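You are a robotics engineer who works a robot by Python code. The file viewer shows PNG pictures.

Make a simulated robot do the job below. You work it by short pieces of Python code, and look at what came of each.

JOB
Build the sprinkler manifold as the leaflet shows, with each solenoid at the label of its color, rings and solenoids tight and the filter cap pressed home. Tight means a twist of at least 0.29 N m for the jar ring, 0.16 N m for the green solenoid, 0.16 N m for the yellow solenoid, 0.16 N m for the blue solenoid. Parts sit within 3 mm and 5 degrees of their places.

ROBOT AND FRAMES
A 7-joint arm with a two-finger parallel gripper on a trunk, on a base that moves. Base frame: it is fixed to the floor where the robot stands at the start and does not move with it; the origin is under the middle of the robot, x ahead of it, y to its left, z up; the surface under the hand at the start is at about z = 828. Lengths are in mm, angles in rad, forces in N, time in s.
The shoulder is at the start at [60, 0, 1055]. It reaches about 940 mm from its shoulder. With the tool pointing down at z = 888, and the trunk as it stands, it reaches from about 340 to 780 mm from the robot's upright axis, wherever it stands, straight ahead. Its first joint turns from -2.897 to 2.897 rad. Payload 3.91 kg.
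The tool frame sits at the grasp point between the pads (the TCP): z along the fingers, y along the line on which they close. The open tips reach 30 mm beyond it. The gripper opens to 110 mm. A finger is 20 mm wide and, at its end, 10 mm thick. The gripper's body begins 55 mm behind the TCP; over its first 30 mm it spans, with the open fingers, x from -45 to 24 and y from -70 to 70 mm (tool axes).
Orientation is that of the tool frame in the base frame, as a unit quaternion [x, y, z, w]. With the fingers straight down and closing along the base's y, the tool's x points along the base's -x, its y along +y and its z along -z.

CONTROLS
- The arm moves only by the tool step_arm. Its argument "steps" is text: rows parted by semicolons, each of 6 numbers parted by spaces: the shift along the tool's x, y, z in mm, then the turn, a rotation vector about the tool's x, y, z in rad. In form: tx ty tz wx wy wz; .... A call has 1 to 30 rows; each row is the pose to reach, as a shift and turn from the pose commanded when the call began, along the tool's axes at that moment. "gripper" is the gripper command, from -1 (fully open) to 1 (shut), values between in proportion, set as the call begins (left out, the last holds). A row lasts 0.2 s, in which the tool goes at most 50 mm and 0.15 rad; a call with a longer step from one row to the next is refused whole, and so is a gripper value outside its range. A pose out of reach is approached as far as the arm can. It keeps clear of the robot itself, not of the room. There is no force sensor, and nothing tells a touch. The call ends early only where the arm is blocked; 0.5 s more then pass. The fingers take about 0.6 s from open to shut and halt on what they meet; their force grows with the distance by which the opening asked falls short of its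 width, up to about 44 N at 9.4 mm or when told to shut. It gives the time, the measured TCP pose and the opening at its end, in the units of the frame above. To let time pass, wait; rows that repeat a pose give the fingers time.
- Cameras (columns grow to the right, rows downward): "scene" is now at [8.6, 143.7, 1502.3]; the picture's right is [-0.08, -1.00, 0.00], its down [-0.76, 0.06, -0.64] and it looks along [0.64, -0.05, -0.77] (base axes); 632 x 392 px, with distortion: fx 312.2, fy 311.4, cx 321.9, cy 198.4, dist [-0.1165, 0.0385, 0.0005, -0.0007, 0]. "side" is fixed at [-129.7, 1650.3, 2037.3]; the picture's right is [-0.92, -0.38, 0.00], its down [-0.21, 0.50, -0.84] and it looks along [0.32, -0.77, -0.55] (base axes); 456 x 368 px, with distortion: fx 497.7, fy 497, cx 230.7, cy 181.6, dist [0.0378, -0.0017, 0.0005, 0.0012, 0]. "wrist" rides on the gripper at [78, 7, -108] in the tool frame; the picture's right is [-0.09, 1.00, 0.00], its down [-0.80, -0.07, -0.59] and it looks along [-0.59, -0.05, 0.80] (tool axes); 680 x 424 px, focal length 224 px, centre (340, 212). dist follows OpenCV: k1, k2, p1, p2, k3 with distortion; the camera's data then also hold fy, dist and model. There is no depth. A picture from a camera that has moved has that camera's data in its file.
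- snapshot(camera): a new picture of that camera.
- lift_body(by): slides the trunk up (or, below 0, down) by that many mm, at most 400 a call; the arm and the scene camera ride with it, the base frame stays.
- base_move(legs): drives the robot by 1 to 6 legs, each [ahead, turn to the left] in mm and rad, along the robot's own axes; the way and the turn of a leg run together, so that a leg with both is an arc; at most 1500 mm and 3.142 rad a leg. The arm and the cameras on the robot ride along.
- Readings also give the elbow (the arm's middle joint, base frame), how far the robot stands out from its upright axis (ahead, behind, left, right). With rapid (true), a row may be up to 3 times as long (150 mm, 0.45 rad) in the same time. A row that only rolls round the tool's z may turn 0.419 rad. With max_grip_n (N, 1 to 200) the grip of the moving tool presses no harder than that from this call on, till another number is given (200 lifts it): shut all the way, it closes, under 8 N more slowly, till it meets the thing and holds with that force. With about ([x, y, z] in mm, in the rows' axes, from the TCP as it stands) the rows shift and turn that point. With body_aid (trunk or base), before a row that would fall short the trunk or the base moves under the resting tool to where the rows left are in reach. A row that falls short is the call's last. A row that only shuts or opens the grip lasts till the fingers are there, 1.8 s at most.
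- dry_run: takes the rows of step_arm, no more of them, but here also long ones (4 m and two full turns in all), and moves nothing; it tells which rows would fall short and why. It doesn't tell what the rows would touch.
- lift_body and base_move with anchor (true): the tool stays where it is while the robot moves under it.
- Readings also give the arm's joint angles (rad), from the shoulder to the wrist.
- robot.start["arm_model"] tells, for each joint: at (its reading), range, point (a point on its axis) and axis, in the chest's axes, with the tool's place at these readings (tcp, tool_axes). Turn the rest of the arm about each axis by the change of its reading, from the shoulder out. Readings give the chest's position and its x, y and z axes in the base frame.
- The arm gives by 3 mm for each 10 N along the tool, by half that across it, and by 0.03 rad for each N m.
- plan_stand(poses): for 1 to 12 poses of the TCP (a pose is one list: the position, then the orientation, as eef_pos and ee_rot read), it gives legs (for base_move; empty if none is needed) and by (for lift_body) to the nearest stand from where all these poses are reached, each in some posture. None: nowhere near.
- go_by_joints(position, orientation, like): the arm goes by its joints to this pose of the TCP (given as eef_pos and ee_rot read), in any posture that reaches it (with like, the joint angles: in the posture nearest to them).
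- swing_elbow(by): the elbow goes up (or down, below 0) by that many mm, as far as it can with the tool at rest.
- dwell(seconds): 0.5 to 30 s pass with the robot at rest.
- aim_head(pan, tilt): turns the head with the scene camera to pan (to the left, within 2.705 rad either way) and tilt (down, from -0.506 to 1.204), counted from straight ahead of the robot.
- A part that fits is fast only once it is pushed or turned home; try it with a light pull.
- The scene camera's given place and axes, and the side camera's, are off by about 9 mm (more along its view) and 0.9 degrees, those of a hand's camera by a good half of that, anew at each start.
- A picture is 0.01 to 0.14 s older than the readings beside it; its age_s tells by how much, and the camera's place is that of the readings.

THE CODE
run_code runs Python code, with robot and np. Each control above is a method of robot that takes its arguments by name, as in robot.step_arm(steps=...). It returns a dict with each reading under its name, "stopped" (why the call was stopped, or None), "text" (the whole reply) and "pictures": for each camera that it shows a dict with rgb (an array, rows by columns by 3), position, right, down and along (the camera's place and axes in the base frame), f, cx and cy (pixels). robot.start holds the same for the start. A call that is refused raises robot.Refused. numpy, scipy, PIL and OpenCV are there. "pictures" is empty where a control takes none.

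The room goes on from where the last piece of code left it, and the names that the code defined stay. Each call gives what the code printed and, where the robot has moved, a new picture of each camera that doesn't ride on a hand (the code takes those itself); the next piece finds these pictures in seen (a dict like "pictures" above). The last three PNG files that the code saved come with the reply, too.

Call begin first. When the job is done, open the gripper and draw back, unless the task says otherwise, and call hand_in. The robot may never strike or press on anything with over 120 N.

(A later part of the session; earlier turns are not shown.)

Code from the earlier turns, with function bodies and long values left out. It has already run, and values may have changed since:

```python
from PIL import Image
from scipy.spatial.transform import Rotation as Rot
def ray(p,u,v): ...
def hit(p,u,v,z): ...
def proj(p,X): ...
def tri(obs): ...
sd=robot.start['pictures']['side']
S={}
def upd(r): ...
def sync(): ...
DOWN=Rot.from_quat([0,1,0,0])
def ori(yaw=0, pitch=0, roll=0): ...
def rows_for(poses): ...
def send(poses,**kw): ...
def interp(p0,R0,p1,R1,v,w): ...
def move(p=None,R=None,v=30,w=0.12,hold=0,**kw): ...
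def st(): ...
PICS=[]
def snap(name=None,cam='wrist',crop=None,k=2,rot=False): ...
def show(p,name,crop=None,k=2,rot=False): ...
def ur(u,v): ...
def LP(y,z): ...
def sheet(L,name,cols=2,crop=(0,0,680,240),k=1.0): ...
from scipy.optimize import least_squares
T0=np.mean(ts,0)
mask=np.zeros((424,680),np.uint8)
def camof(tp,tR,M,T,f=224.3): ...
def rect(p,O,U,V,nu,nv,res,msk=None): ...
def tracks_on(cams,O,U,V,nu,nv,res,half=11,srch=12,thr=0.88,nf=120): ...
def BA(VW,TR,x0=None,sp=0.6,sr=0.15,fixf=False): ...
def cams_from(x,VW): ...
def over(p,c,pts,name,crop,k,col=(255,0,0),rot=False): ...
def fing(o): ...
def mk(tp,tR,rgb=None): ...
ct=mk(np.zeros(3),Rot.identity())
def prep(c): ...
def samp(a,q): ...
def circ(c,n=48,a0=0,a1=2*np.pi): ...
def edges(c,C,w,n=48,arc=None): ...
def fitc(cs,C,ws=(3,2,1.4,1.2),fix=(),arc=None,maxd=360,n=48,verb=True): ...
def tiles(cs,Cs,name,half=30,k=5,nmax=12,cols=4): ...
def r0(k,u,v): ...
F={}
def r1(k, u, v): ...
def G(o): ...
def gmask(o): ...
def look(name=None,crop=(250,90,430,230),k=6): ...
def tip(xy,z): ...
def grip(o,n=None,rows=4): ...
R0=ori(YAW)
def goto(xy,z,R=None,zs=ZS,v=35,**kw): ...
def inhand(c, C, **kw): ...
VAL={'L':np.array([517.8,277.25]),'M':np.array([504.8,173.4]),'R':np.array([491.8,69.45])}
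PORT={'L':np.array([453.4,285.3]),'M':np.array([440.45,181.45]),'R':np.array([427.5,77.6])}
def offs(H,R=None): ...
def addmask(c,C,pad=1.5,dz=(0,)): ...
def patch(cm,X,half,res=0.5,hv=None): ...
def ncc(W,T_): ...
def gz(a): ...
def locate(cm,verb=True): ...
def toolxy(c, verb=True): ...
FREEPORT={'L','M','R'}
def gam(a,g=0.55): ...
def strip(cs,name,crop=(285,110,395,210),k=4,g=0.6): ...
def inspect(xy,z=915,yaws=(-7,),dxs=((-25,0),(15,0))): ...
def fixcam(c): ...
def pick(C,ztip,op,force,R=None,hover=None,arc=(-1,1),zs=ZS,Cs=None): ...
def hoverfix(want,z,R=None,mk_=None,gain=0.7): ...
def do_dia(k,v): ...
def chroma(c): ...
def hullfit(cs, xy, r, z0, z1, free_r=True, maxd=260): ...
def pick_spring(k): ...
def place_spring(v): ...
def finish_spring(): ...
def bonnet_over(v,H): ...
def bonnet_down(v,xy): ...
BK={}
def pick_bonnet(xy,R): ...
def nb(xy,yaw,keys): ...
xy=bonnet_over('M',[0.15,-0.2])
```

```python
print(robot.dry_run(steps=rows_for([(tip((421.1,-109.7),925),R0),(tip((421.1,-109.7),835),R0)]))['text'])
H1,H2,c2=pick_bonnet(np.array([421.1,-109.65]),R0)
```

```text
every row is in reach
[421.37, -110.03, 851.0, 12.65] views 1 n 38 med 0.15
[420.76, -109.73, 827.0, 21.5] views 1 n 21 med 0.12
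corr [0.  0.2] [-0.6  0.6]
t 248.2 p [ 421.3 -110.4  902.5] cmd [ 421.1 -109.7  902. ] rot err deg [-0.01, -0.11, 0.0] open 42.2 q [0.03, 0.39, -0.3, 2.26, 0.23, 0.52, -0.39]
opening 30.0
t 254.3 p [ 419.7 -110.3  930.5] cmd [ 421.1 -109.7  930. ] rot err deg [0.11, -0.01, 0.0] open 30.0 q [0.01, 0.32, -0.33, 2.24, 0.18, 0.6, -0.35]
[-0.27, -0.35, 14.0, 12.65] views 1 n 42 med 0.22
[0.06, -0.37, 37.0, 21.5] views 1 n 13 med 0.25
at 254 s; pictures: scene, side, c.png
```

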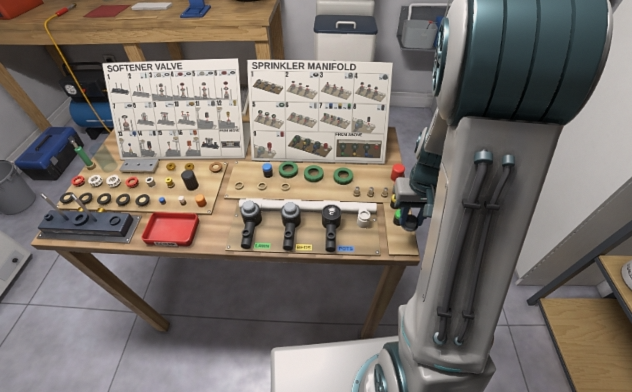

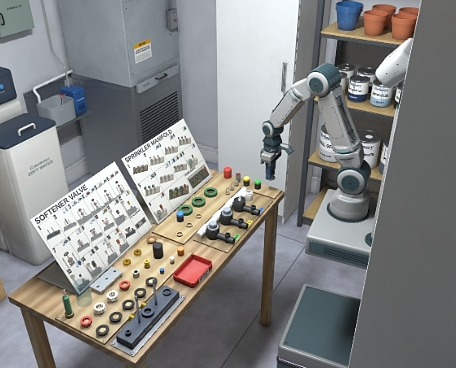

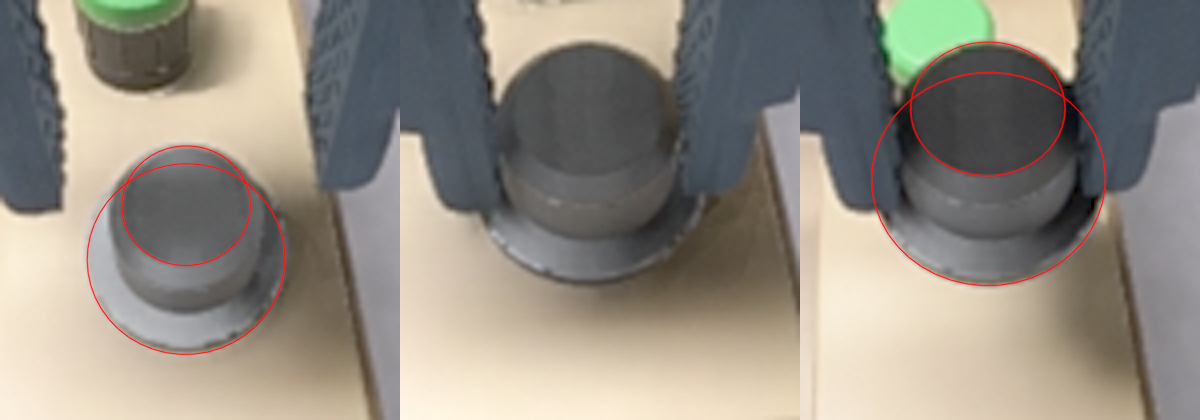

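```python
xy=bonnet_over('R',[-0.2,-0.2])
```

```text
[('pots', [0.37, 0.04]), ('s3', [0.49, 0.29])]
port R [0.32, 0.39]
err [-0.14, -0.13]
[0.  0.1 0.4] 30.0
[('pots', [-0.09, -0.47]), ('s3', [-0.14, -0.39])]
port R [-0.18, 0.02]
err2 [0.25, 0.42]
[-0.32, -0.34, 14.0, 12.65] views 1 n 42 med 0.25
at 260 s; pictures: scene, side, a.png
```

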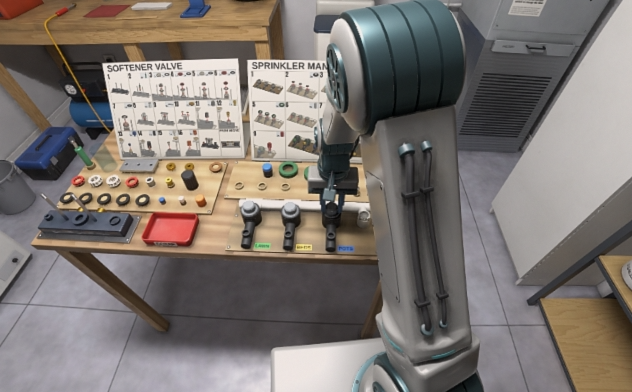

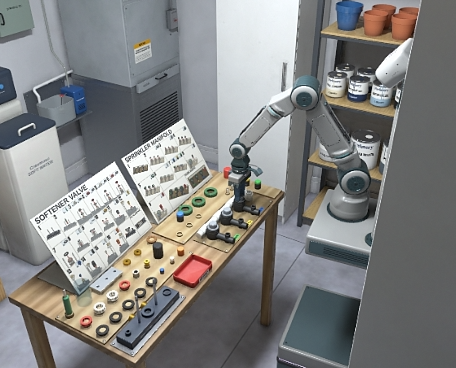

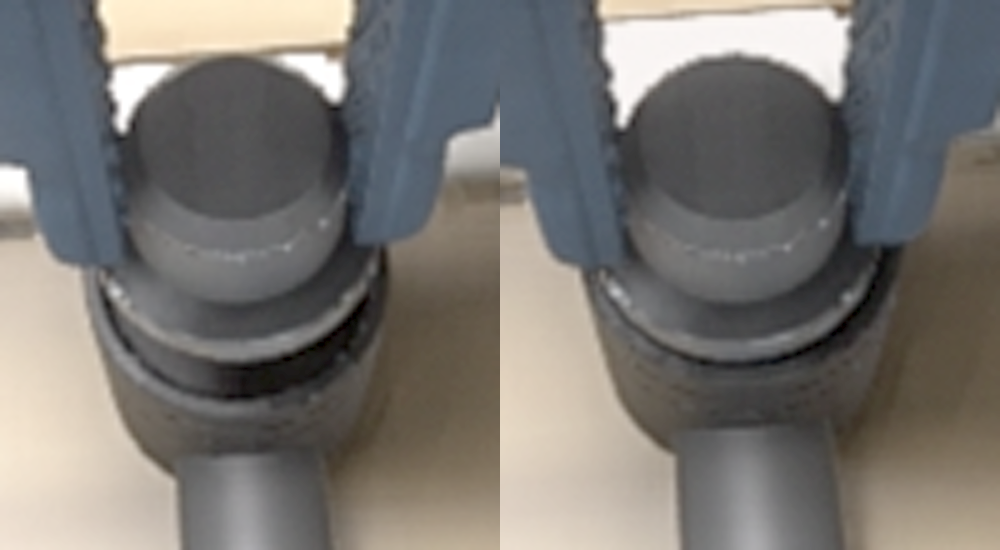

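```python
BK['R']=bonnet_down('R',xy)
lo=[]
for xy_ in [(470,70),(485,175),(497,278)]:
    move([xy_[0]+25,xy_[1]-3,965],ori(-7,35),hold=1); lo.append(look())
print([c_['position'] for c_ in lo])
Image.fromarray(gam(np.hstack([tiles([c_],[[*VAL[v],870.7,24.7],[*VAL[v],891.5,12.65]],None,half=55,k=4,nmax=1,cols=1) for c_,v in zip(lo,'RML')]),0.6)).save('c.png')
```

```text
[0.1 0.2 0.5] 30.0
[-0.32, -0.37, 14.0, 12.65] views 1 n 42 med 0.24
[491.1, 69.19, 893.3, 12.65] views 3 n 123 med 0.22
[-0.7 -0.3]
[array([ 369.8,   86.8, 1014.9]), array([ 385.,  193., 1015.]), array([ 396.6,  295.6, 1015. ])]
at 272 s; pictures: scene, side, b.png, a.png, c.png
```

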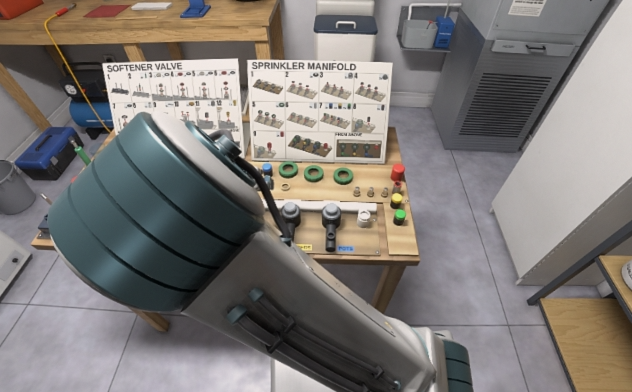

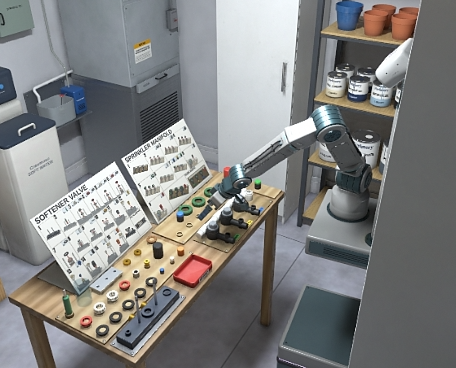

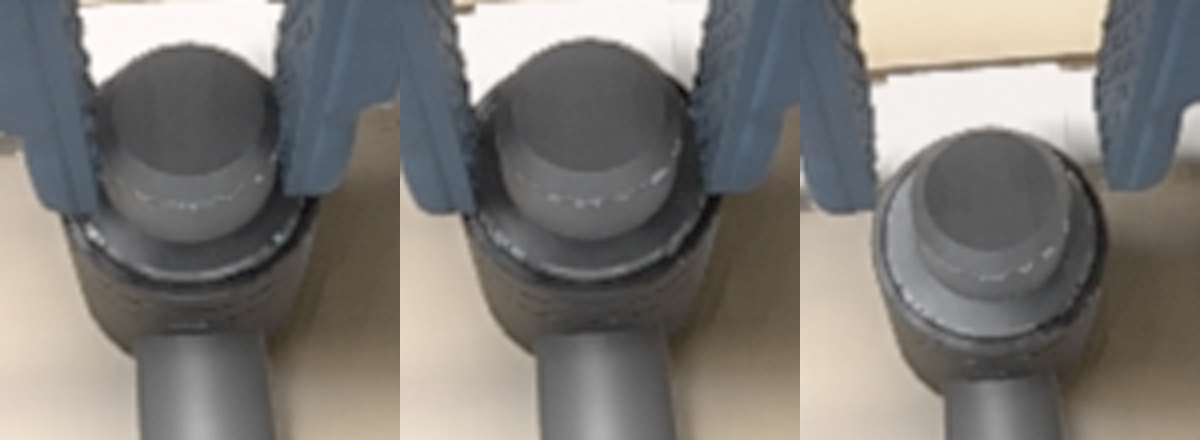

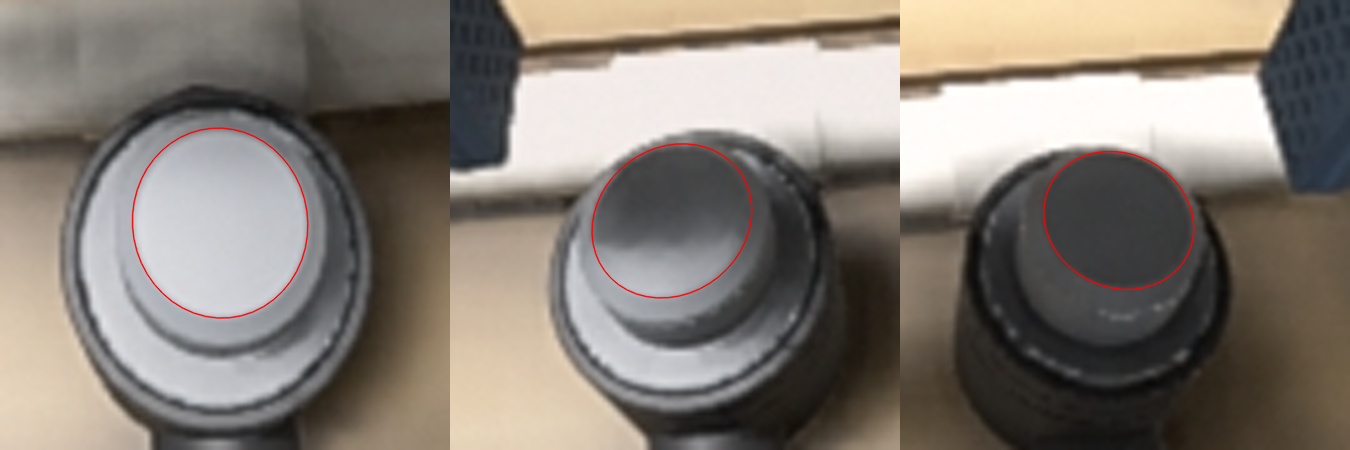

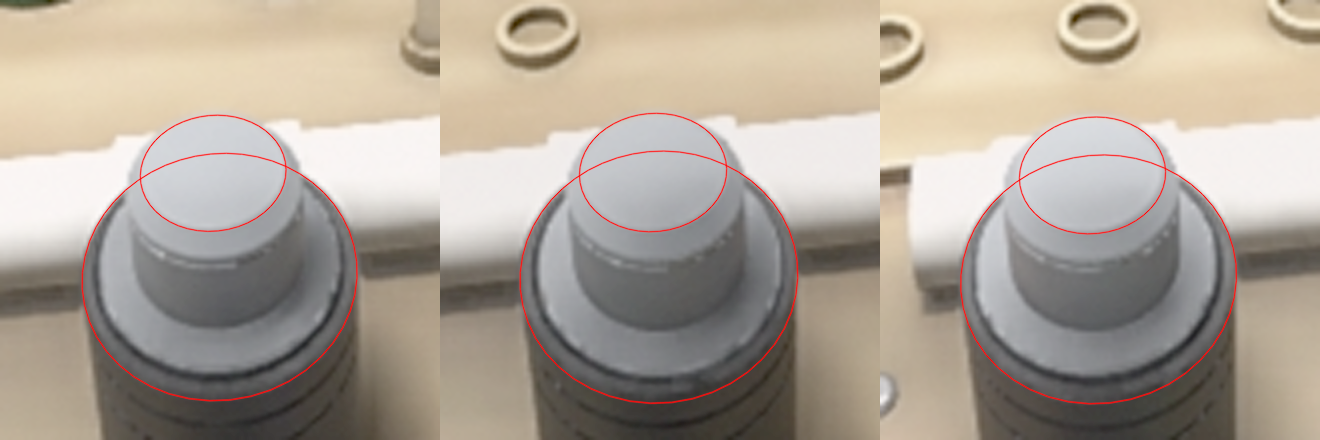

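```python
move([560,230,985],R0)
def pick_ring(k,R):
    xy=(F[k][:2]+F[k+'h'][:2])/2
    move(tip(S['cp'],925),v=25); grip(69,rows=3)
    goto(xy,858,R,zs=925); c=look()
    A=fitc([c],[*xy,843.2,16.25],fix=(2,3),ws=(1.5,1.2))
    d_=A[:2]-c['tp'][:2]; print('corr',d_); st(); assert np.linalg.norm(d_)<2
    xy=xy+0.4*d_
    move(tip(xy,831.5),v=6,hold=1); c0=look()
    print('opening',grip(0,15,rows=6)); c1=look()
    move(tip(xy,900),v=10,hold=1); c2=look(); st()
    H1,t=inhand(c1,[0,0,18.3,16.25],fix=(2,3),nomask=1,ws=(1.5,1.2))
    H2,t=inhand(c2,[0,0,18.3,16.25],fix=(2,3),nomask=1,ws=(1.5,1.2))
    H3,t=inhand(c2,H2,nomask=1,ws=(1.5,1.2),fix=(3,))
    cr=(275,100,405,225)
    Image.fromarray(gam(np.hstack([over(c0,c0,[circ(A)],None,cr,3.5,rot=True),over(c1,t,[],None,cr,3.5,rot=True),over(c2,t,[circ(H2)],None,cr,3.5,rot=True)]),0.6)).save('c.png')
    return H2,c2
H,c2=pick_ring('r1',ori(12))
```

```text
[689.35, 177.13, 843.2, 16.25] views 1 n 41 med 0.34
corr [ 1.1 -0.2]
t 280.2 p [686.8 176.5 888.2] cmd [688.5 177.6 888. ] rot err deg [-0.1, -0.13, 0.06] open 69.5 q [-0.41, 0.97, -0.25, 1.15, 0.23, 1.04, -0.06]
opening 57.5
t 285.5 p [688.6 178.2 931.6] cmd [688.9 177.5 930. ] rot err deg [0.02, -0.23, 0.29] open 57.5 q [-0.42, 0.92, -0.27, 1.13, 0.24, 1.12, -0.07]
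[1.53, -0.0, 18.3, 16.25] views 1 n 14 med 0.17
[1.34, 0.18, 18.3, 16.25] views 1 n 19 med 0.29
[1.82, -0.08, 20.17, 16.25] views 1 n 33 med 0.16
at 286 s; pictures: scene, side, c.png
```

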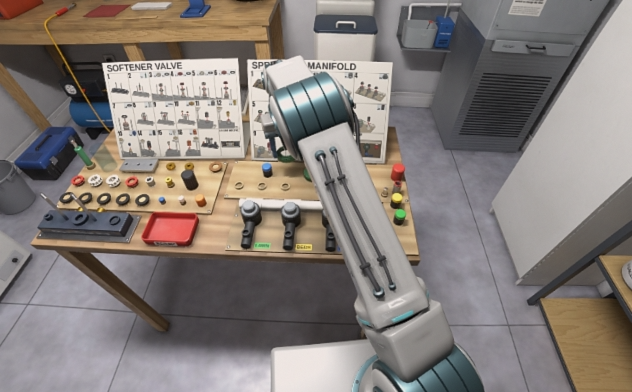

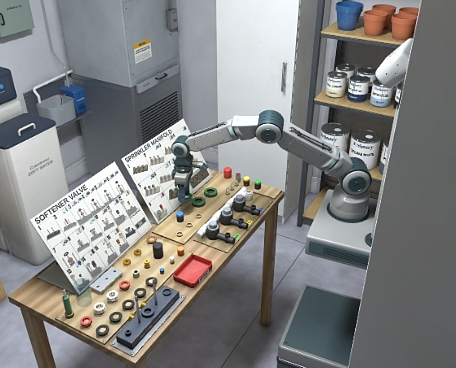

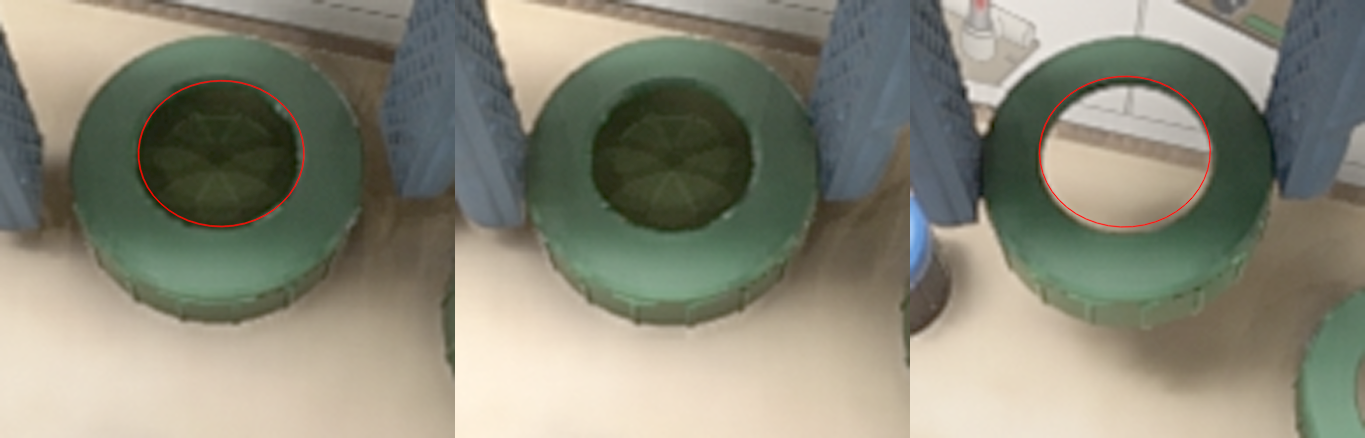

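```python
def ring_inhand(c,z=18.3,x0=(1.0,-0.3),name='a'):
    t=dict(ct);t['rgb']=c['rgb'];t['mask']=mask.copy(); t['mask'][:235,280:400]=255
    A=fitc([t],[*x0,z,29.05],fix=(2,3),arc=(-1,-0.35),ws=(2.5,1.5,1.2),n=96)
    B=fitc([t],[*x0,z,16.25],fix=(2,3),arc=(0.1,1),ws=(2.5,1.5,1.2),n=96)
    D=fitc([t],[*x0,z+15.2,29.3],fix=(2,3),arc=(0.5,1),ws=(2.5,1.5,1.2),n=96)
    if name: over(c,t,[circ(A),circ(B),circ(D)],name,(275,100,405,225),7,rot=True)
    return A,B,D
ring_inhand(c2);
```

```text
no edges
[2.52, -0.1, 18.3, 16.25] views 1 n 45 med 0.19
[1.52, -0.81, 33.5, 29.3] views 1 n 27 med 0.21
at 286 s; pictures: a.png
```

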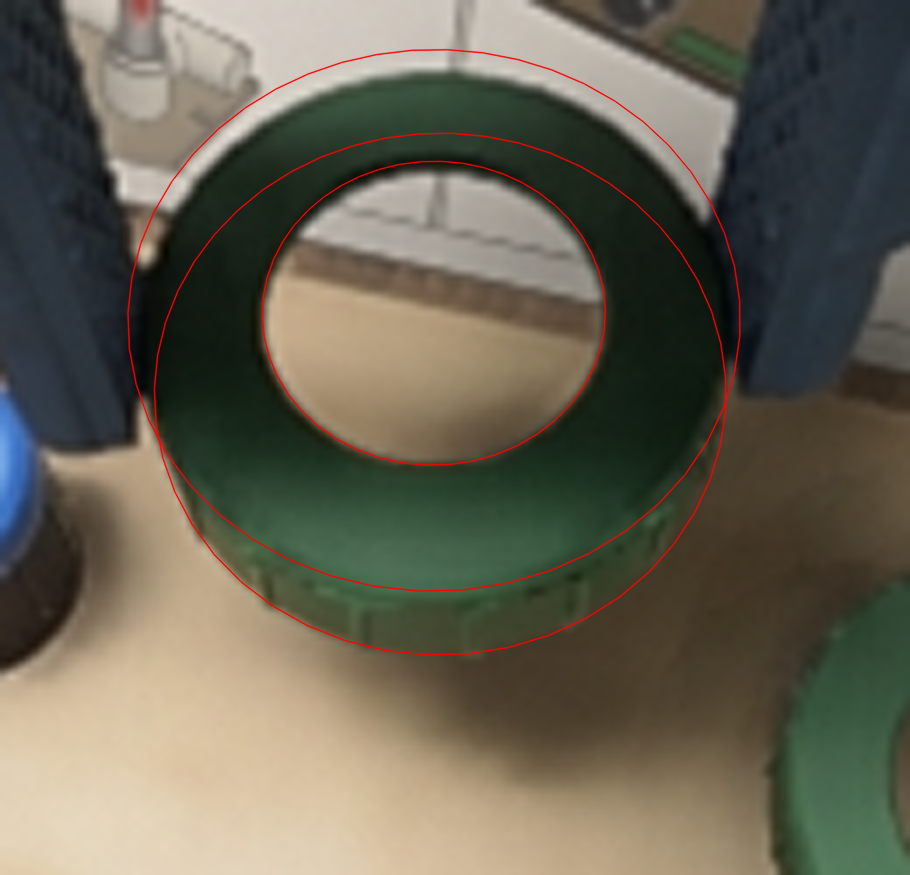

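```python
for p_ in PICS[-4:]: print(p_['tp'],p_['position']-p_['tR'].apply(T0))
def fit3(t,items,x0,ws=(3,2,1.3,1.2),free=(0,1,2,3,4),n=96,verb=True,prior=None):
    # coaxial circles (dz,r,arc) on a body with centre x0[:3] and tilt x0[3:5] (deg), frame of camera t
    prep(t);x_=np.array(x0,float);free=list(free);th=np.linspace(0,2*np.pi,n,endpoint=False)
    dirc=t['position'][:2]-x_[:2];dirc/=np.linalg.norm(dirc);cs_=np.cos(th)*dirc[0]+np.sin(th)*dirc[1]
    def pts(x_,dz,r): return x_[:3]+Rot.from_rotvec(np.radians([x_[3],x_[4],0])).apply(np.stack([r*np.cos(th),r*np.sin(th),np.full(n,dz)],1))
    for w in ws:
        E=[]
        for dz,r,arc in items:
            q=proj(t,pts(x_,dz,r));tg=np.roll(q,-1,0)-np.roll(q,1,0);nr=np.stack([tg[:,1],-tg[:,0]],1);nr/=np.linalg.norm(nr,axis=1,keepdims=True)
            ss=np.arange(-w,w+.01,0.1);Q=q[:,None]+ss[None,:,None]*nr[:,None]
            g=np.linalg.norm(samp(t['gx'],Q)*nr[:,None,0:1]+samp(t['gy'],Q)*nr[:,None,1:2],axis=2);j=g.argmax(1)
            ok=(j>0)&(j<len(ss)-1)&(g.max(1)>4)&(cs_>=arc[0])&(cs_<=arc[1]);E.append((dz,r,ok,Q[np.arange(n),j][ok],nr[ok]))
        def f(y):
            z_=x_.copy();z_[free]=y
            return np.concatenate([((proj(t,pts(z_,dz,r))[ok]-Q)*nr).sum(1) for dz,r,ok,Q,nr in E])
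        o=least_squares(f,x_[free],loss='cauchy',f_scale=0.35);x_[free]=o.x
    if verb:print(x_.round(2).tolist(),[int(e[2].sum()) for e in E],np.median(np.abs(o.fun)).round(2))
    return x_,[np.vstack([pts(x_,dz,r),pts(x_,dz,r)[:1]]) for dz,r,a in items]
ims=[]
for p_ in PICS[-3:]:
    t=dict(ct);t['rgb']=p_['rgb']
    x_,L=fit3(t,[(0,29.05,(-1,-0.3)),(0,16.25,(0.0,1))],[2,-0.3,21,0,0],free=(0,1,2))
    x2,L2=fit3(t,[(0,29.05,(-1,-0.3)),(0,16.25,(0.0,1)),(0,29.05,(0.6,1))],x_,ws=(1.5,1.2))
    ims.append(over(p_,t,L,None,(280,100,400,220),3.7,rot=True))
Image.fromarray(gam(np.hstack(ims),0.6)).save('a.png')
```

```text
[686.8 176.5 888.2] [688.2 178.5 888.1]
[688.3 177.9 866.3] [687.4 178.9 867.2]
[688.7 178.3 866. ] [688.1 179.5 866.6]
[688.6 178.2 931.6] [687.9 179.1 930.2]
[-0.83, -0.39, 24.65, 0.0, 0.0] [38, 48] 0.21
[-0.95, -0.47, 24.9, -1.25, -0.15] [38, 48, 26] 0.2
[-0.07, -0.3, 24.12, 0.0, 0.0] [39, 48] 0.2
[-0.48, -0.31, 24.79, -0.01, -0.46] [39, 48, 20] 0.21
[0.65, -0.41, 23.11, 0.0, 0.0] [39, 47] 0.2
[0.18, -0.09, 23.7, 1.3, 0.18] [39, 45, 21] 0.23
at 286 s; pictures: a.png
```

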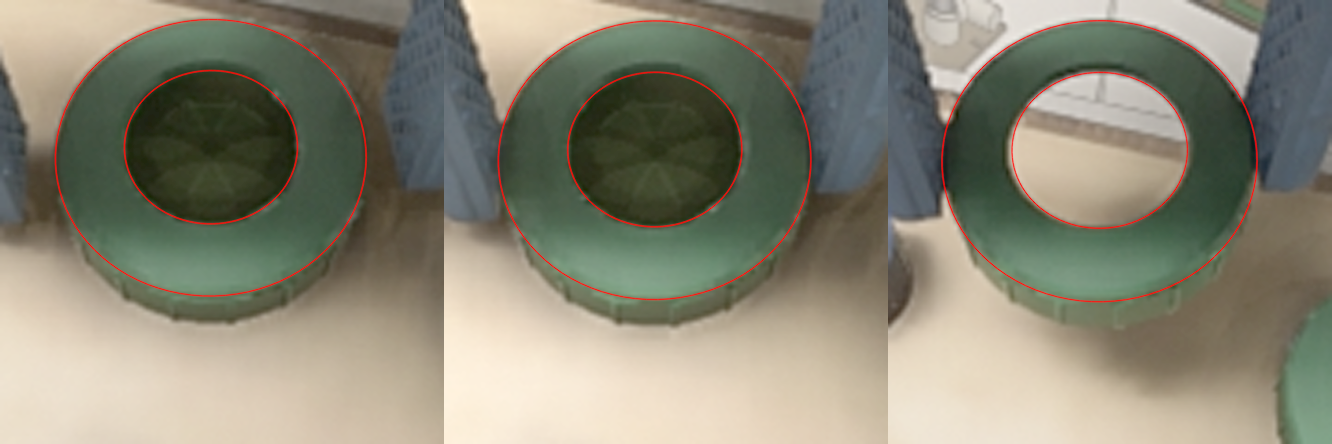

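```python
for i,p_ in enumerate(PICS):
    if p_['tp'][2]<875: print(i,p_['tp'],p_['position']-p_['tR'].apply(T0),np.degrees((p_['tR']*DOWN.inv()).as_euler('zyx')).round(2).tolist())
print(S['r']['text'])
show(PICS[-3],'a',(150,0,530,300),3,True)
```

```text
28 [637.6 323.2 871.6] [639.4 325.1 871.2] [-6.88, -0.11, -0.12]
29 [638.  323.1 871.6] [639.8 324.7 871.3] [-7.0, -0.1, -0.24]
39 [631.3 254.6 869.8] [630.4 256.  871.8] [-6.88, 0.01, -0.23]
40 [631.5 255.1 869.9] [630.6 256.3 871.9] [-7.0, 0.01, -0.23]
45 [623.1 188.4 870.5] [623.  187.8 870.1] [-7.0, -0.1, -0.24]
46 [623.3 188.  870.8] [623.3 188.1 870.3] [-7.0, -0.01, 0.11]
58 [614.2 140.4 866.4] [613.8 140.5 865.8] [-7.0, 0.01, -0.11]
59 [614.3 140.6 865.9] [613.9 140.7 865.3] [-7.0, 0.01, -0.11]
68 [609.   97.6 864.3] [609.1  97.1 864.9] [-7.0, 0.12, -0.11]
69 [609.1  98.  864.8] [609.3  97.5 865.4] [-7.0, 0.12, -0.11]
78 [588.8  39.1 866.4] [590.5  39.5 866.2] [-7.0, 0.12, -0.11]
79 [588.9  39.1 866.2] [590.7  39.3 866. ] [-6.88, 0.14, -0.34]
95 [711.5 314.6 866.4] [710.4 314.9 866.5] [22.01, 0.02, 0.11]
96 [711.8 314.2 865.9] [710.6 314.2 865.9] [22.01, 0.11, -0.02]
107 [627.9 -76.9 865.7] [629.2 -77.  865.4] [-6.88, -0.11, -0.12]
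108 [627.1 -77.1 865.9] [627.1 -77.6 865.6] [-6.88, -0.11, -0.12]
119 [ 421.3 -109.8  865.8] [ 421.7 -109.6  865.9] [-7.0, -0.11, -0.01]
120 [ 421.1 -108.9  865.7] [ 421.5 -109.7  865.5] [-7.0, -0.01, 0.11]
134 [688.3 177.9 866.3] [687.4 178.9 867.2] [12.06, -0.2, 0.25]
135 [688.7 178.3 866. ] [688.1 179.5 866.6] [12.29, -0.29, 0.49]
time: 285.5
eef_pos: [688.6, 178.2, 931.6]
ee_rot: [-0.107, 0.994, 0.0, 0.002]
opening: 57.5
joint angles: [-0.415, 0.92, -0.272, 1.129, 0.241, 1.119, -0.072]
elbow: [363.3, 122.6, 1252.0]
joints allow a turn about the tool's z of: [3.491, -3.316]
trunk travel left (down, up): [-500.0, 110.0]
robot x, y, heading: [0.0, 2.4, 0.003]
stands out: [735.0, 250.0, 258.0, 258.0]
chest position: [-0.1, 0.6, 1053.3]
chest axes: [[1.0, 0.0, -0.0001], [0.0, 1.0, -0.0002], [0.0001, 0.0002, 1.0]]
head pan, tilt: [-0.075, 0.871]
at 286 s; pictures: a.png
```

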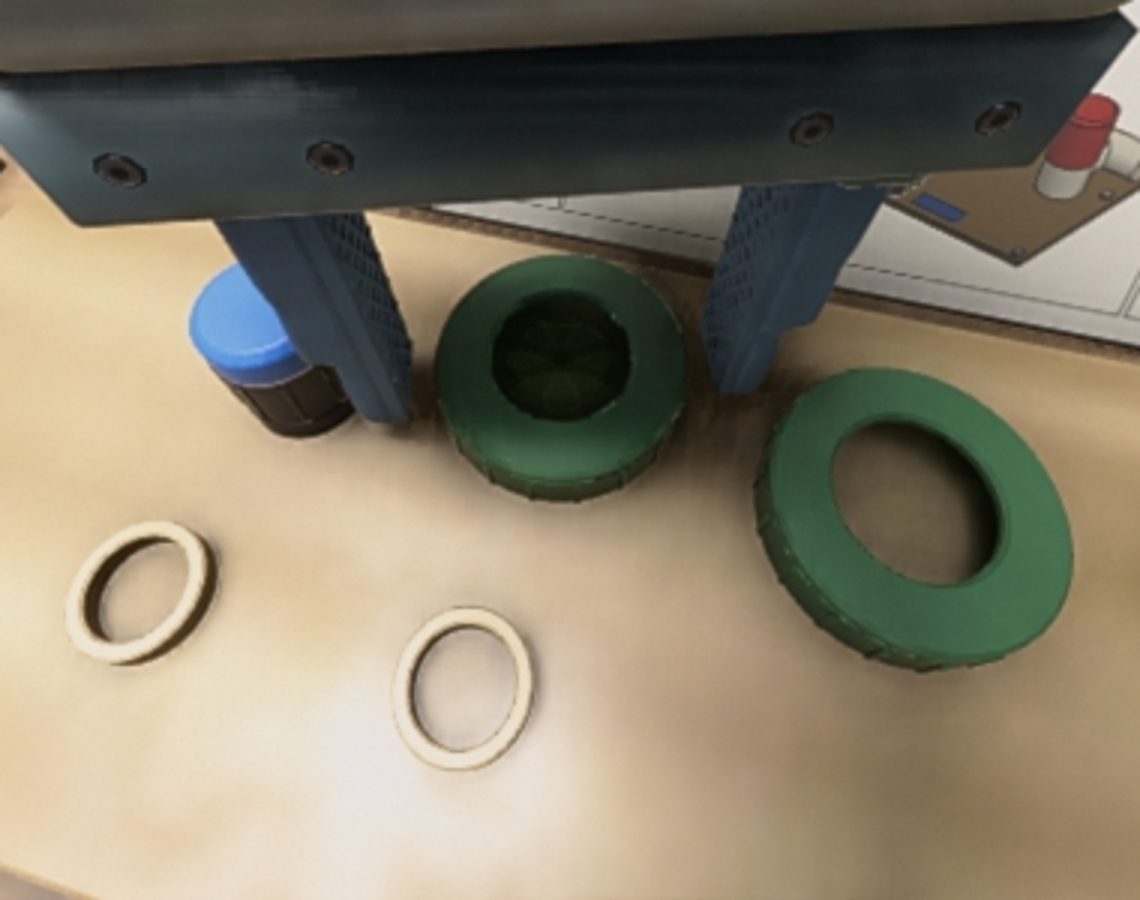

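```python
for z in (835,831.5,828,820):
    print(z,robot.dry_run(steps=rows_for([(tip((688.9,177.5),z),ori(12))]))['text'])
show(PICS[-1],'a',(100,0,580,300),2.5,True)
a=np.abs(seen['side']['rgb'].astype(int)-sd['rgb'].astype(int)).sum(2)
Image.fromarray(np.hstack([seen['side']['rgb'],np.repeat(np.clip(a*2,0,255).astype(np.uint8)[...,None],3,2)])).resize((1368,552)).save('b.png')
```

```text
835 every row is in reach
831.5 every row is in reach
828 every row is in reach
820 every row is in reach
at 286 s; pictures: scene, side, a.png, b.png
```

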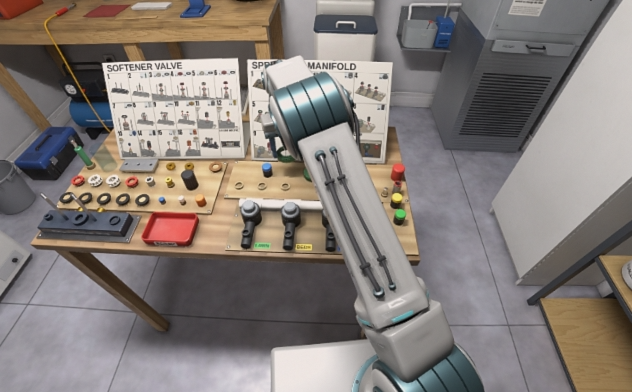

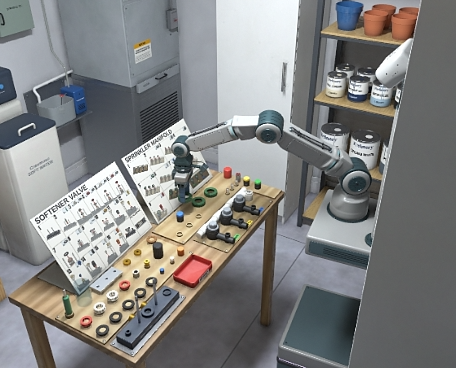

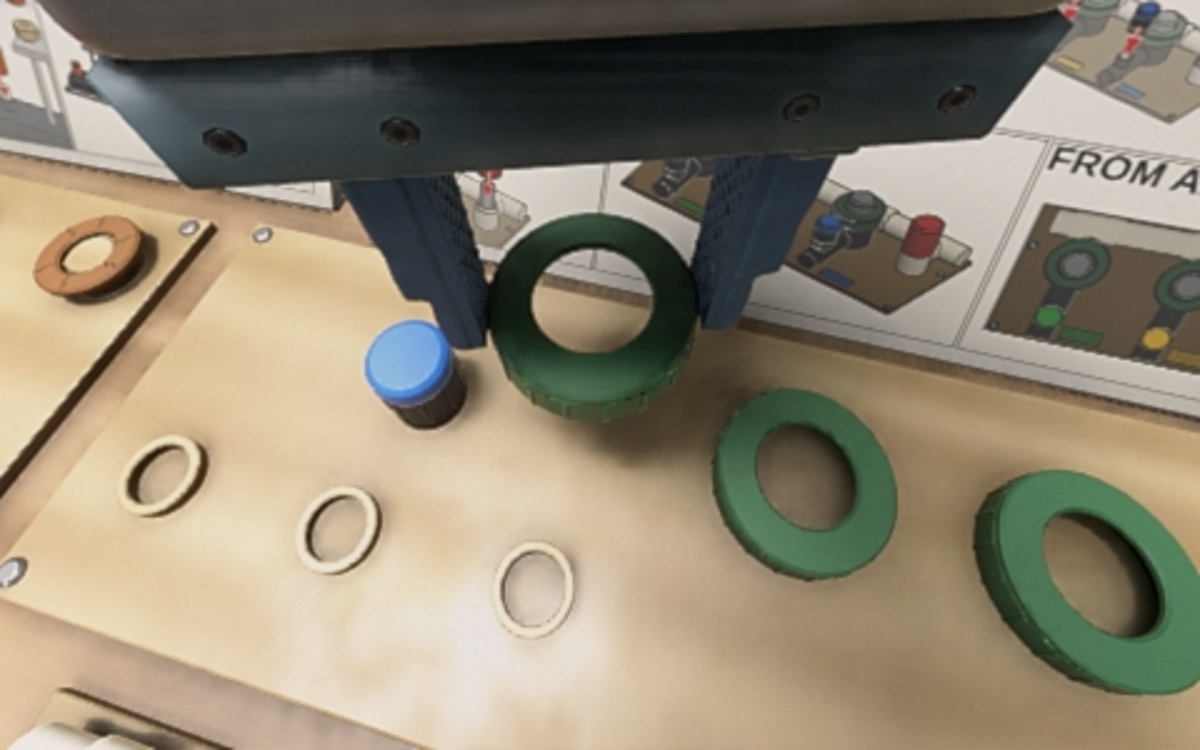

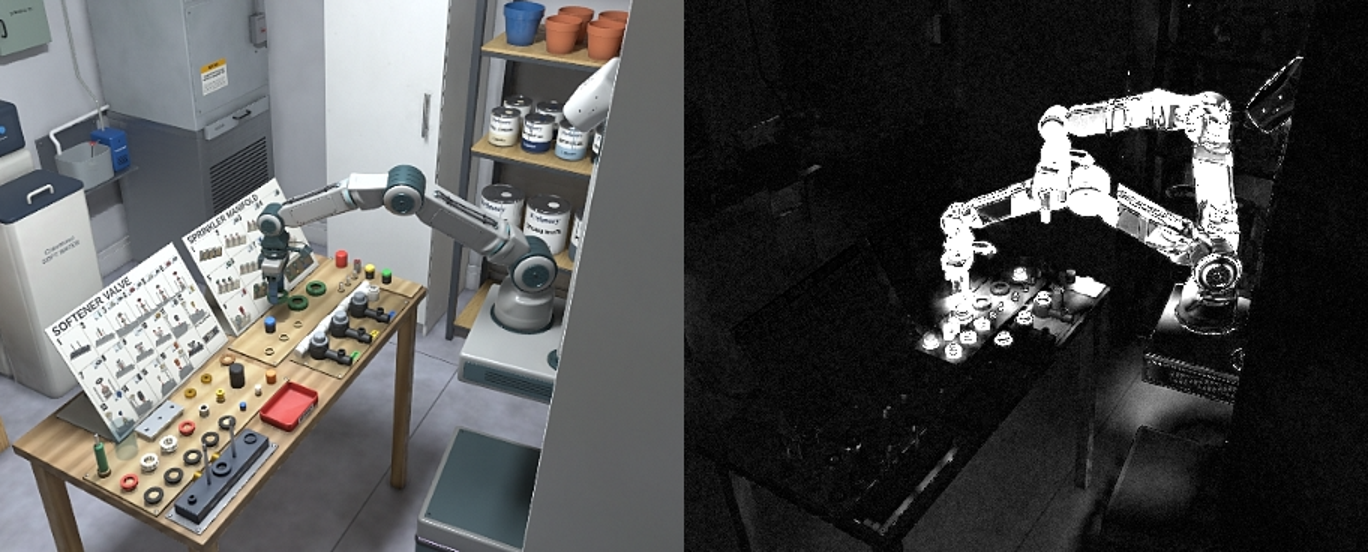

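```python
def locate3(c,verb=True):
    # tool position (x,y,z) from the flat landmarks and port rims, with the readings as a weak prior
    D=[(X,dd,0.2 if k[0]!='s' else 0.3) for k,X,dd in locate(c,False)]
    for k,P in PORT.items():
        if k in FREEPORT and np.linalg.norm(c['position'][:2]-P)<125 and (np.array([*P,862])-c['position'])@c['along']>60:
            u,v=proj(c,[*P,862])[0]
            if not(25<u<655 and 25<v<400) or not c['mask'][int(v),int(u)]: continue
            a=fitc([c],[*P,862.3,10.2],fix=(2,3),ws=(2,1.3),verb=False);b=fitc([c],[*P,861.7,6.85],fix=(2,3),ws=(2,1.3),verb=False)
            D.append((np.array([*P,862.]),(a[:2]+b[:2])/2-P,0.3))
    A=[np.eye(3)/0.6];b=[(c['mp']-c['tp'])/0.6]
    for X,dd,s_ in D:
        g=(X-c['position'])[:2]/(c['position'][2]-X[2])
        A.append(np.array([[-1,0,-g[0]],[0,-1,-g[1]]])/s_);b.append(dd/s_)
    A=np.vstack(A);b=np.concatenate(b);d_=np.linalg.lstsq(A,b,rcond=None)[0]
    if verb: print('n',len(D),'pos',(c['tp']+d_).round(2).tolist(),'-cmd',(c['tp']+d_-c['cp']).round(2).tolist(),'read-cmd',(c['mp']-c['cp']).round(1).tolist(),'rot',np.degrees((c['tR']*S['cR'].inv()).as_rotvec()).round(2).tolist())
    return c['tp']+d_
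def ring_fit(c,x0=(0.5,-0.3,23),ws=(2,1.3,1.2)):
    t=dict(ct);t['rgb']=c['rgb']
    return fit3(t,[(0,29.05,(-1,-0.3)),(0,16.25,(0.0,1))],[*x0,0,0],free=(0,1,2),ws=ws)[0]
H=[0.6,-0.3,23]
want=VAL['L']-offs(H,R0)
xy,c3=hoverfix(want,904); ring_fit(c3)
move(tip(xy,882),v=4,hold=2); ca=look(); P_=locate3(ca); print(P_[:2]-want); ring_fit(ca)
strip([c3,ca],'a',crop=(275,95,405,225),k=5)
```

```text
[('lawn', [-0.16, 0.16]), ('beds', [-0.24, 0.21]), ('s1', [0.05, 0.2])]
port L [0.01, 0.54]
err [0.23, 0.07]
[-0.72, -0.41, 24.85, 0.0, 0.0] [39, 37] 0.19
n 4 pos [518.02, 277.3, 912.55] -cmd [-0.25, -0.13, 0.55] read-cmd [0.3, 0.2, 1.3] rot [0.11, 0.22, -0.05]
[-0.4 -0.2]
[-1.79, -0.33, 26.14, 0.0, 0.0] [38, 45] 0.27
at 291 s; pictures: scene, side, a.png
```

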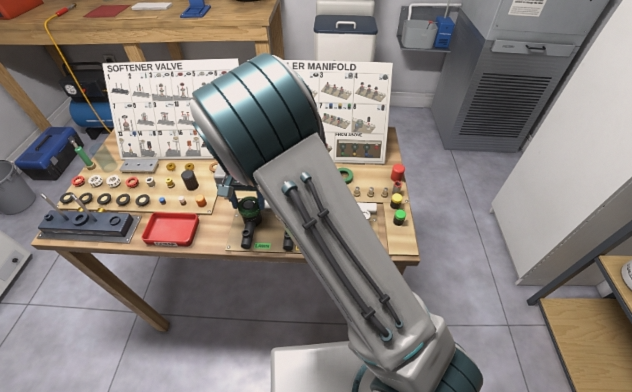

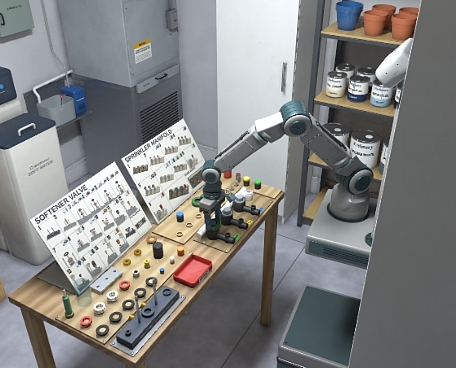

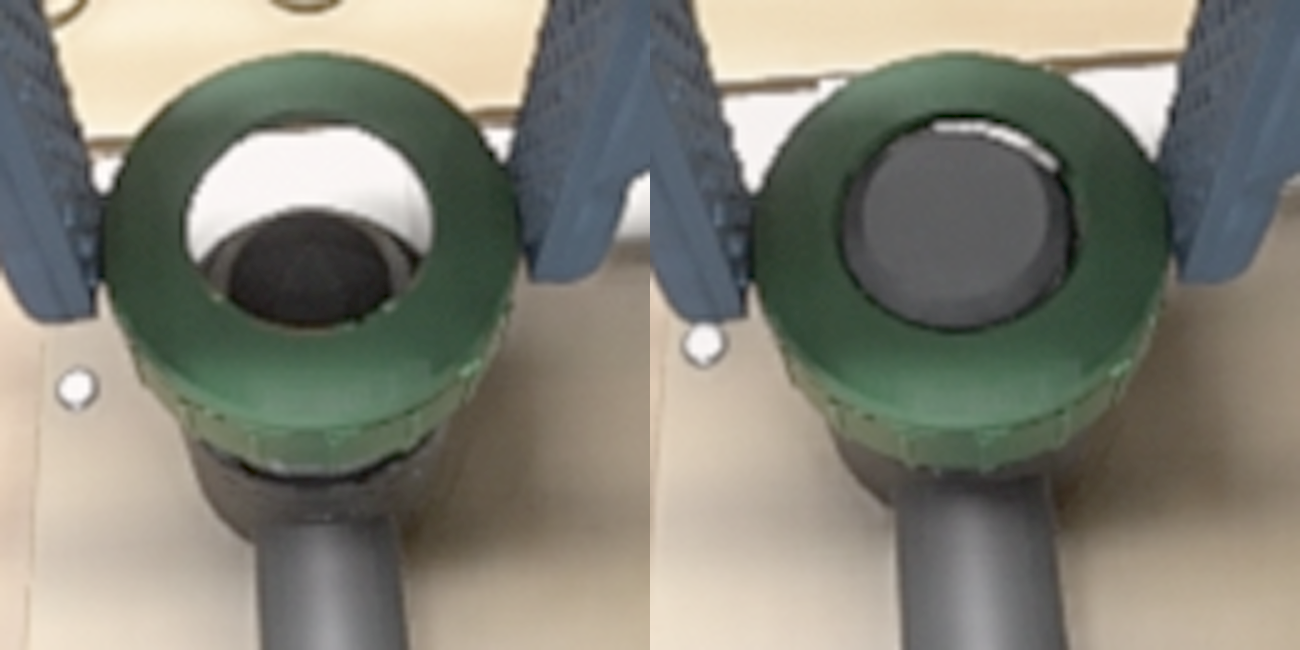

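```python
xy=xy+[0.2,0.1]
L=[]
for z in (877,874,871,868):
    move(tip(xy,z),v=1.5,hold=2); c_=look(); P_=locate3(c_); L.append(c_)
    if P_[2]-c_['cp'][2]>1.5: break
strip(L,'a',crop=(275,95,405,225),k=3)
```

```text
n 3 pos [518.56, 277.54, 907.22] -cmd [0.09, 0.01, 0.22] read-cmd [0.1, 0.2, 0.8] rot [0.18, 0.21, -0.07]
n 3 pos [518.37, 277.77, 904.62] -cmd [-0.1, 0.25, 0.62] read-cmd [-0.0, 0.5, 1.1] rot [0.16, 0.25, -0.06]
n 3 pos [518.31, 277.68, 904.72] -cmd [-0.17, 0.15, 3.72] read-cmd [-0.0, 0.6, 4.1] rot [0.24, 0.16, -0.05]
at 294 s; pictures: scene, side, a.png
```

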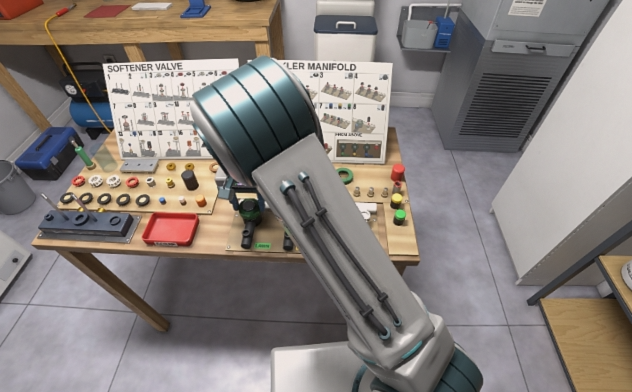

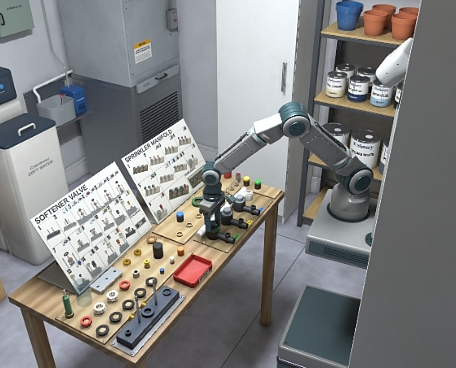

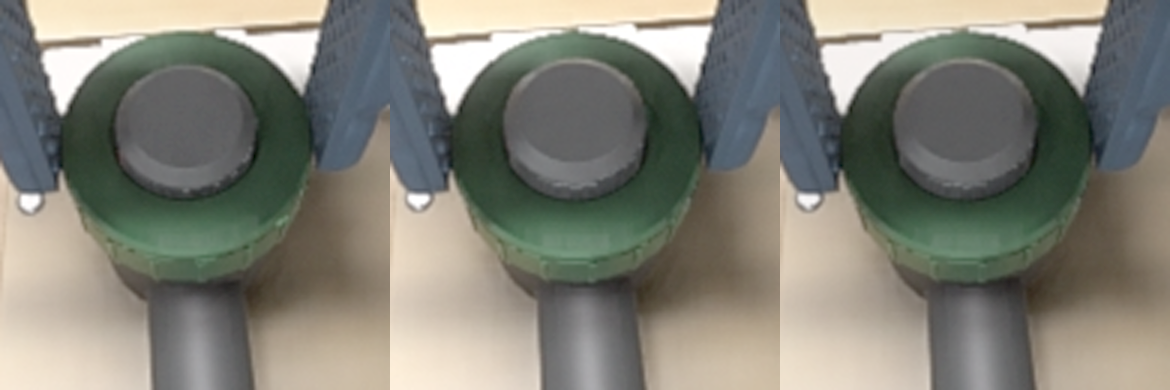

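```python
def yawof(R): return np.degrees((R*DOWN.inv()).as_euler('zyx')[0])
def turn(ctr,dyaw,dz=0,w=8,hold=2):
    n=int(np.ceil(abs(dyaw)/w));P=[];p0=S['cp'].copy();R_=S['cR'];c3_=np.array([ctr[0],ctr[1],0])
    for i in range(1,n+1):
        Q=Rot.from_euler('z',dyaw*i/n,degrees=True);P.append((c3_+Q.apply(p0-c3_)+[0,0,dz*i/n],Q*R_))
    P+=[P[-1]]*hold
    # a call's rotation vectors must stay under pi
    m=max(1,min(28,int(160/abs(dyaw/n))))
    for i in range(0,len(P),m):
        r=send(P[i:i+m])
        if r['stopped']:break
    return r
move(tip(xy,873),v=2,hold=1)
L=[]
for i in range(4):
    turn(VAL['L'],-28,dz=-0.3,w=7); c_=look(); print('yaw',round(yawof(S['cR'])),'q7',S['q'][6],'open',S['open'],end=' '); P_=locate3(c_); L.append(c_)
    if abs(np.degrees((c_['tR']*S['cR'].inv()).as_rotvec())[2])>0.8: break
strip(L,'a',crop=(275,95,405,225),k=2.6)
```

```text
yaw -35 q7 0.848 open 57.6 n 3 pos [518.46, 277.27, 904.3] -cmd [-0.06, 0.09, 1.6] read-cmd [-0.1, 0.3, 1.8] rot [0.22, 0.19, -0.16]
yaw -63 q7 1.264 open 57.6 n 3 pos [518.28, 276.92, 903.97] -cmd [-0.12, 0.07, 1.57] read-cmd [-0.1, -0.2, 1.7] rot [0.19, 0.07, -0.14]
yaw -91 q7 1.667 open 57.6 n 3 pos [518.32, 276.67, 904.16] -cmd [0.17, 0.06, 2.06] read-cmd [-0.2, -0.0, 2.5] rot [0.33, 0.01, -0.12]
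yaw -119 q7 2.094 open 57.6 n 2 pos [517.88, 276.53, 903.99] -cmd [0.08, 0.0, 2.19] read-cmd [0.4, 0.0, 2.0] rot [0.07, -0.07, -0.1]
at 300 s; pictures: scene, side, a.png
```

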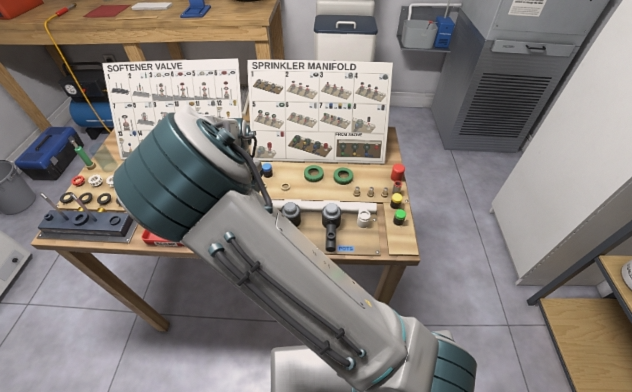

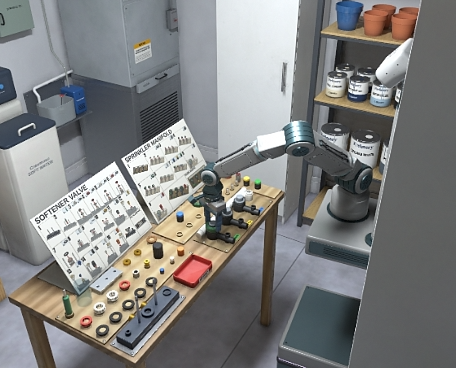

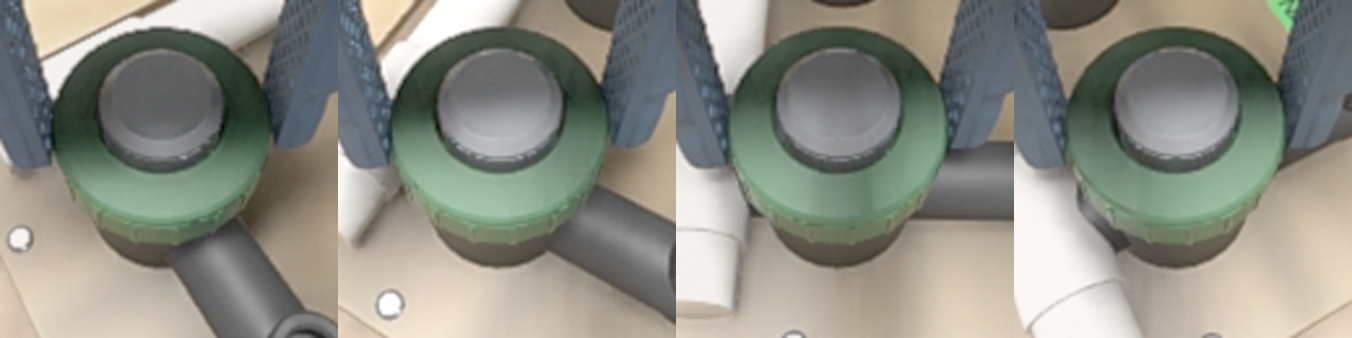

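```python
def rewind(ctr,yaw_to,ztip,op,yaw_now):
    move(tip(S['cp'],S['cp'][2]-30+1.5),v=2); grip(op,rows=3)
    move(tip(ctr,S['cp'][2]-30),v=3)
    turn(ctr,yaw_to-yaw_now,w=18,hold=0)
    move(tip(ctr,ztip),v=3,hold=2)
rewind(VAL['L'],141,869,70,-119); st()
c_=look(); P_=locate3(c_); ring_fit(c_,(0,-0.3,18))
show(c_,'a',(200,0,480,240),3.5,True)
```

```text
t 306.5 p [516.6 277.2 901.3] cmd [517.8 277.2 899. ] rot err deg [-0.15, -0.07, 0.1] open 69.8 q [-0.33, 0.68, 0.3, 1.71, -0.27, 0.79, -1.7]
n 1 pos [516.87, 276.13, 899.92] -cmd [-0.93, -1.12, 0.92] read-cmd [-0.7, -0.4, 1.5] rot [-0.17, -0.08, -0.0]
[1.62, -0.82, 17.16, 0.0, 0.0] [35, 36] 0.26
at 307 s; pictures: scene, side, a.png
```

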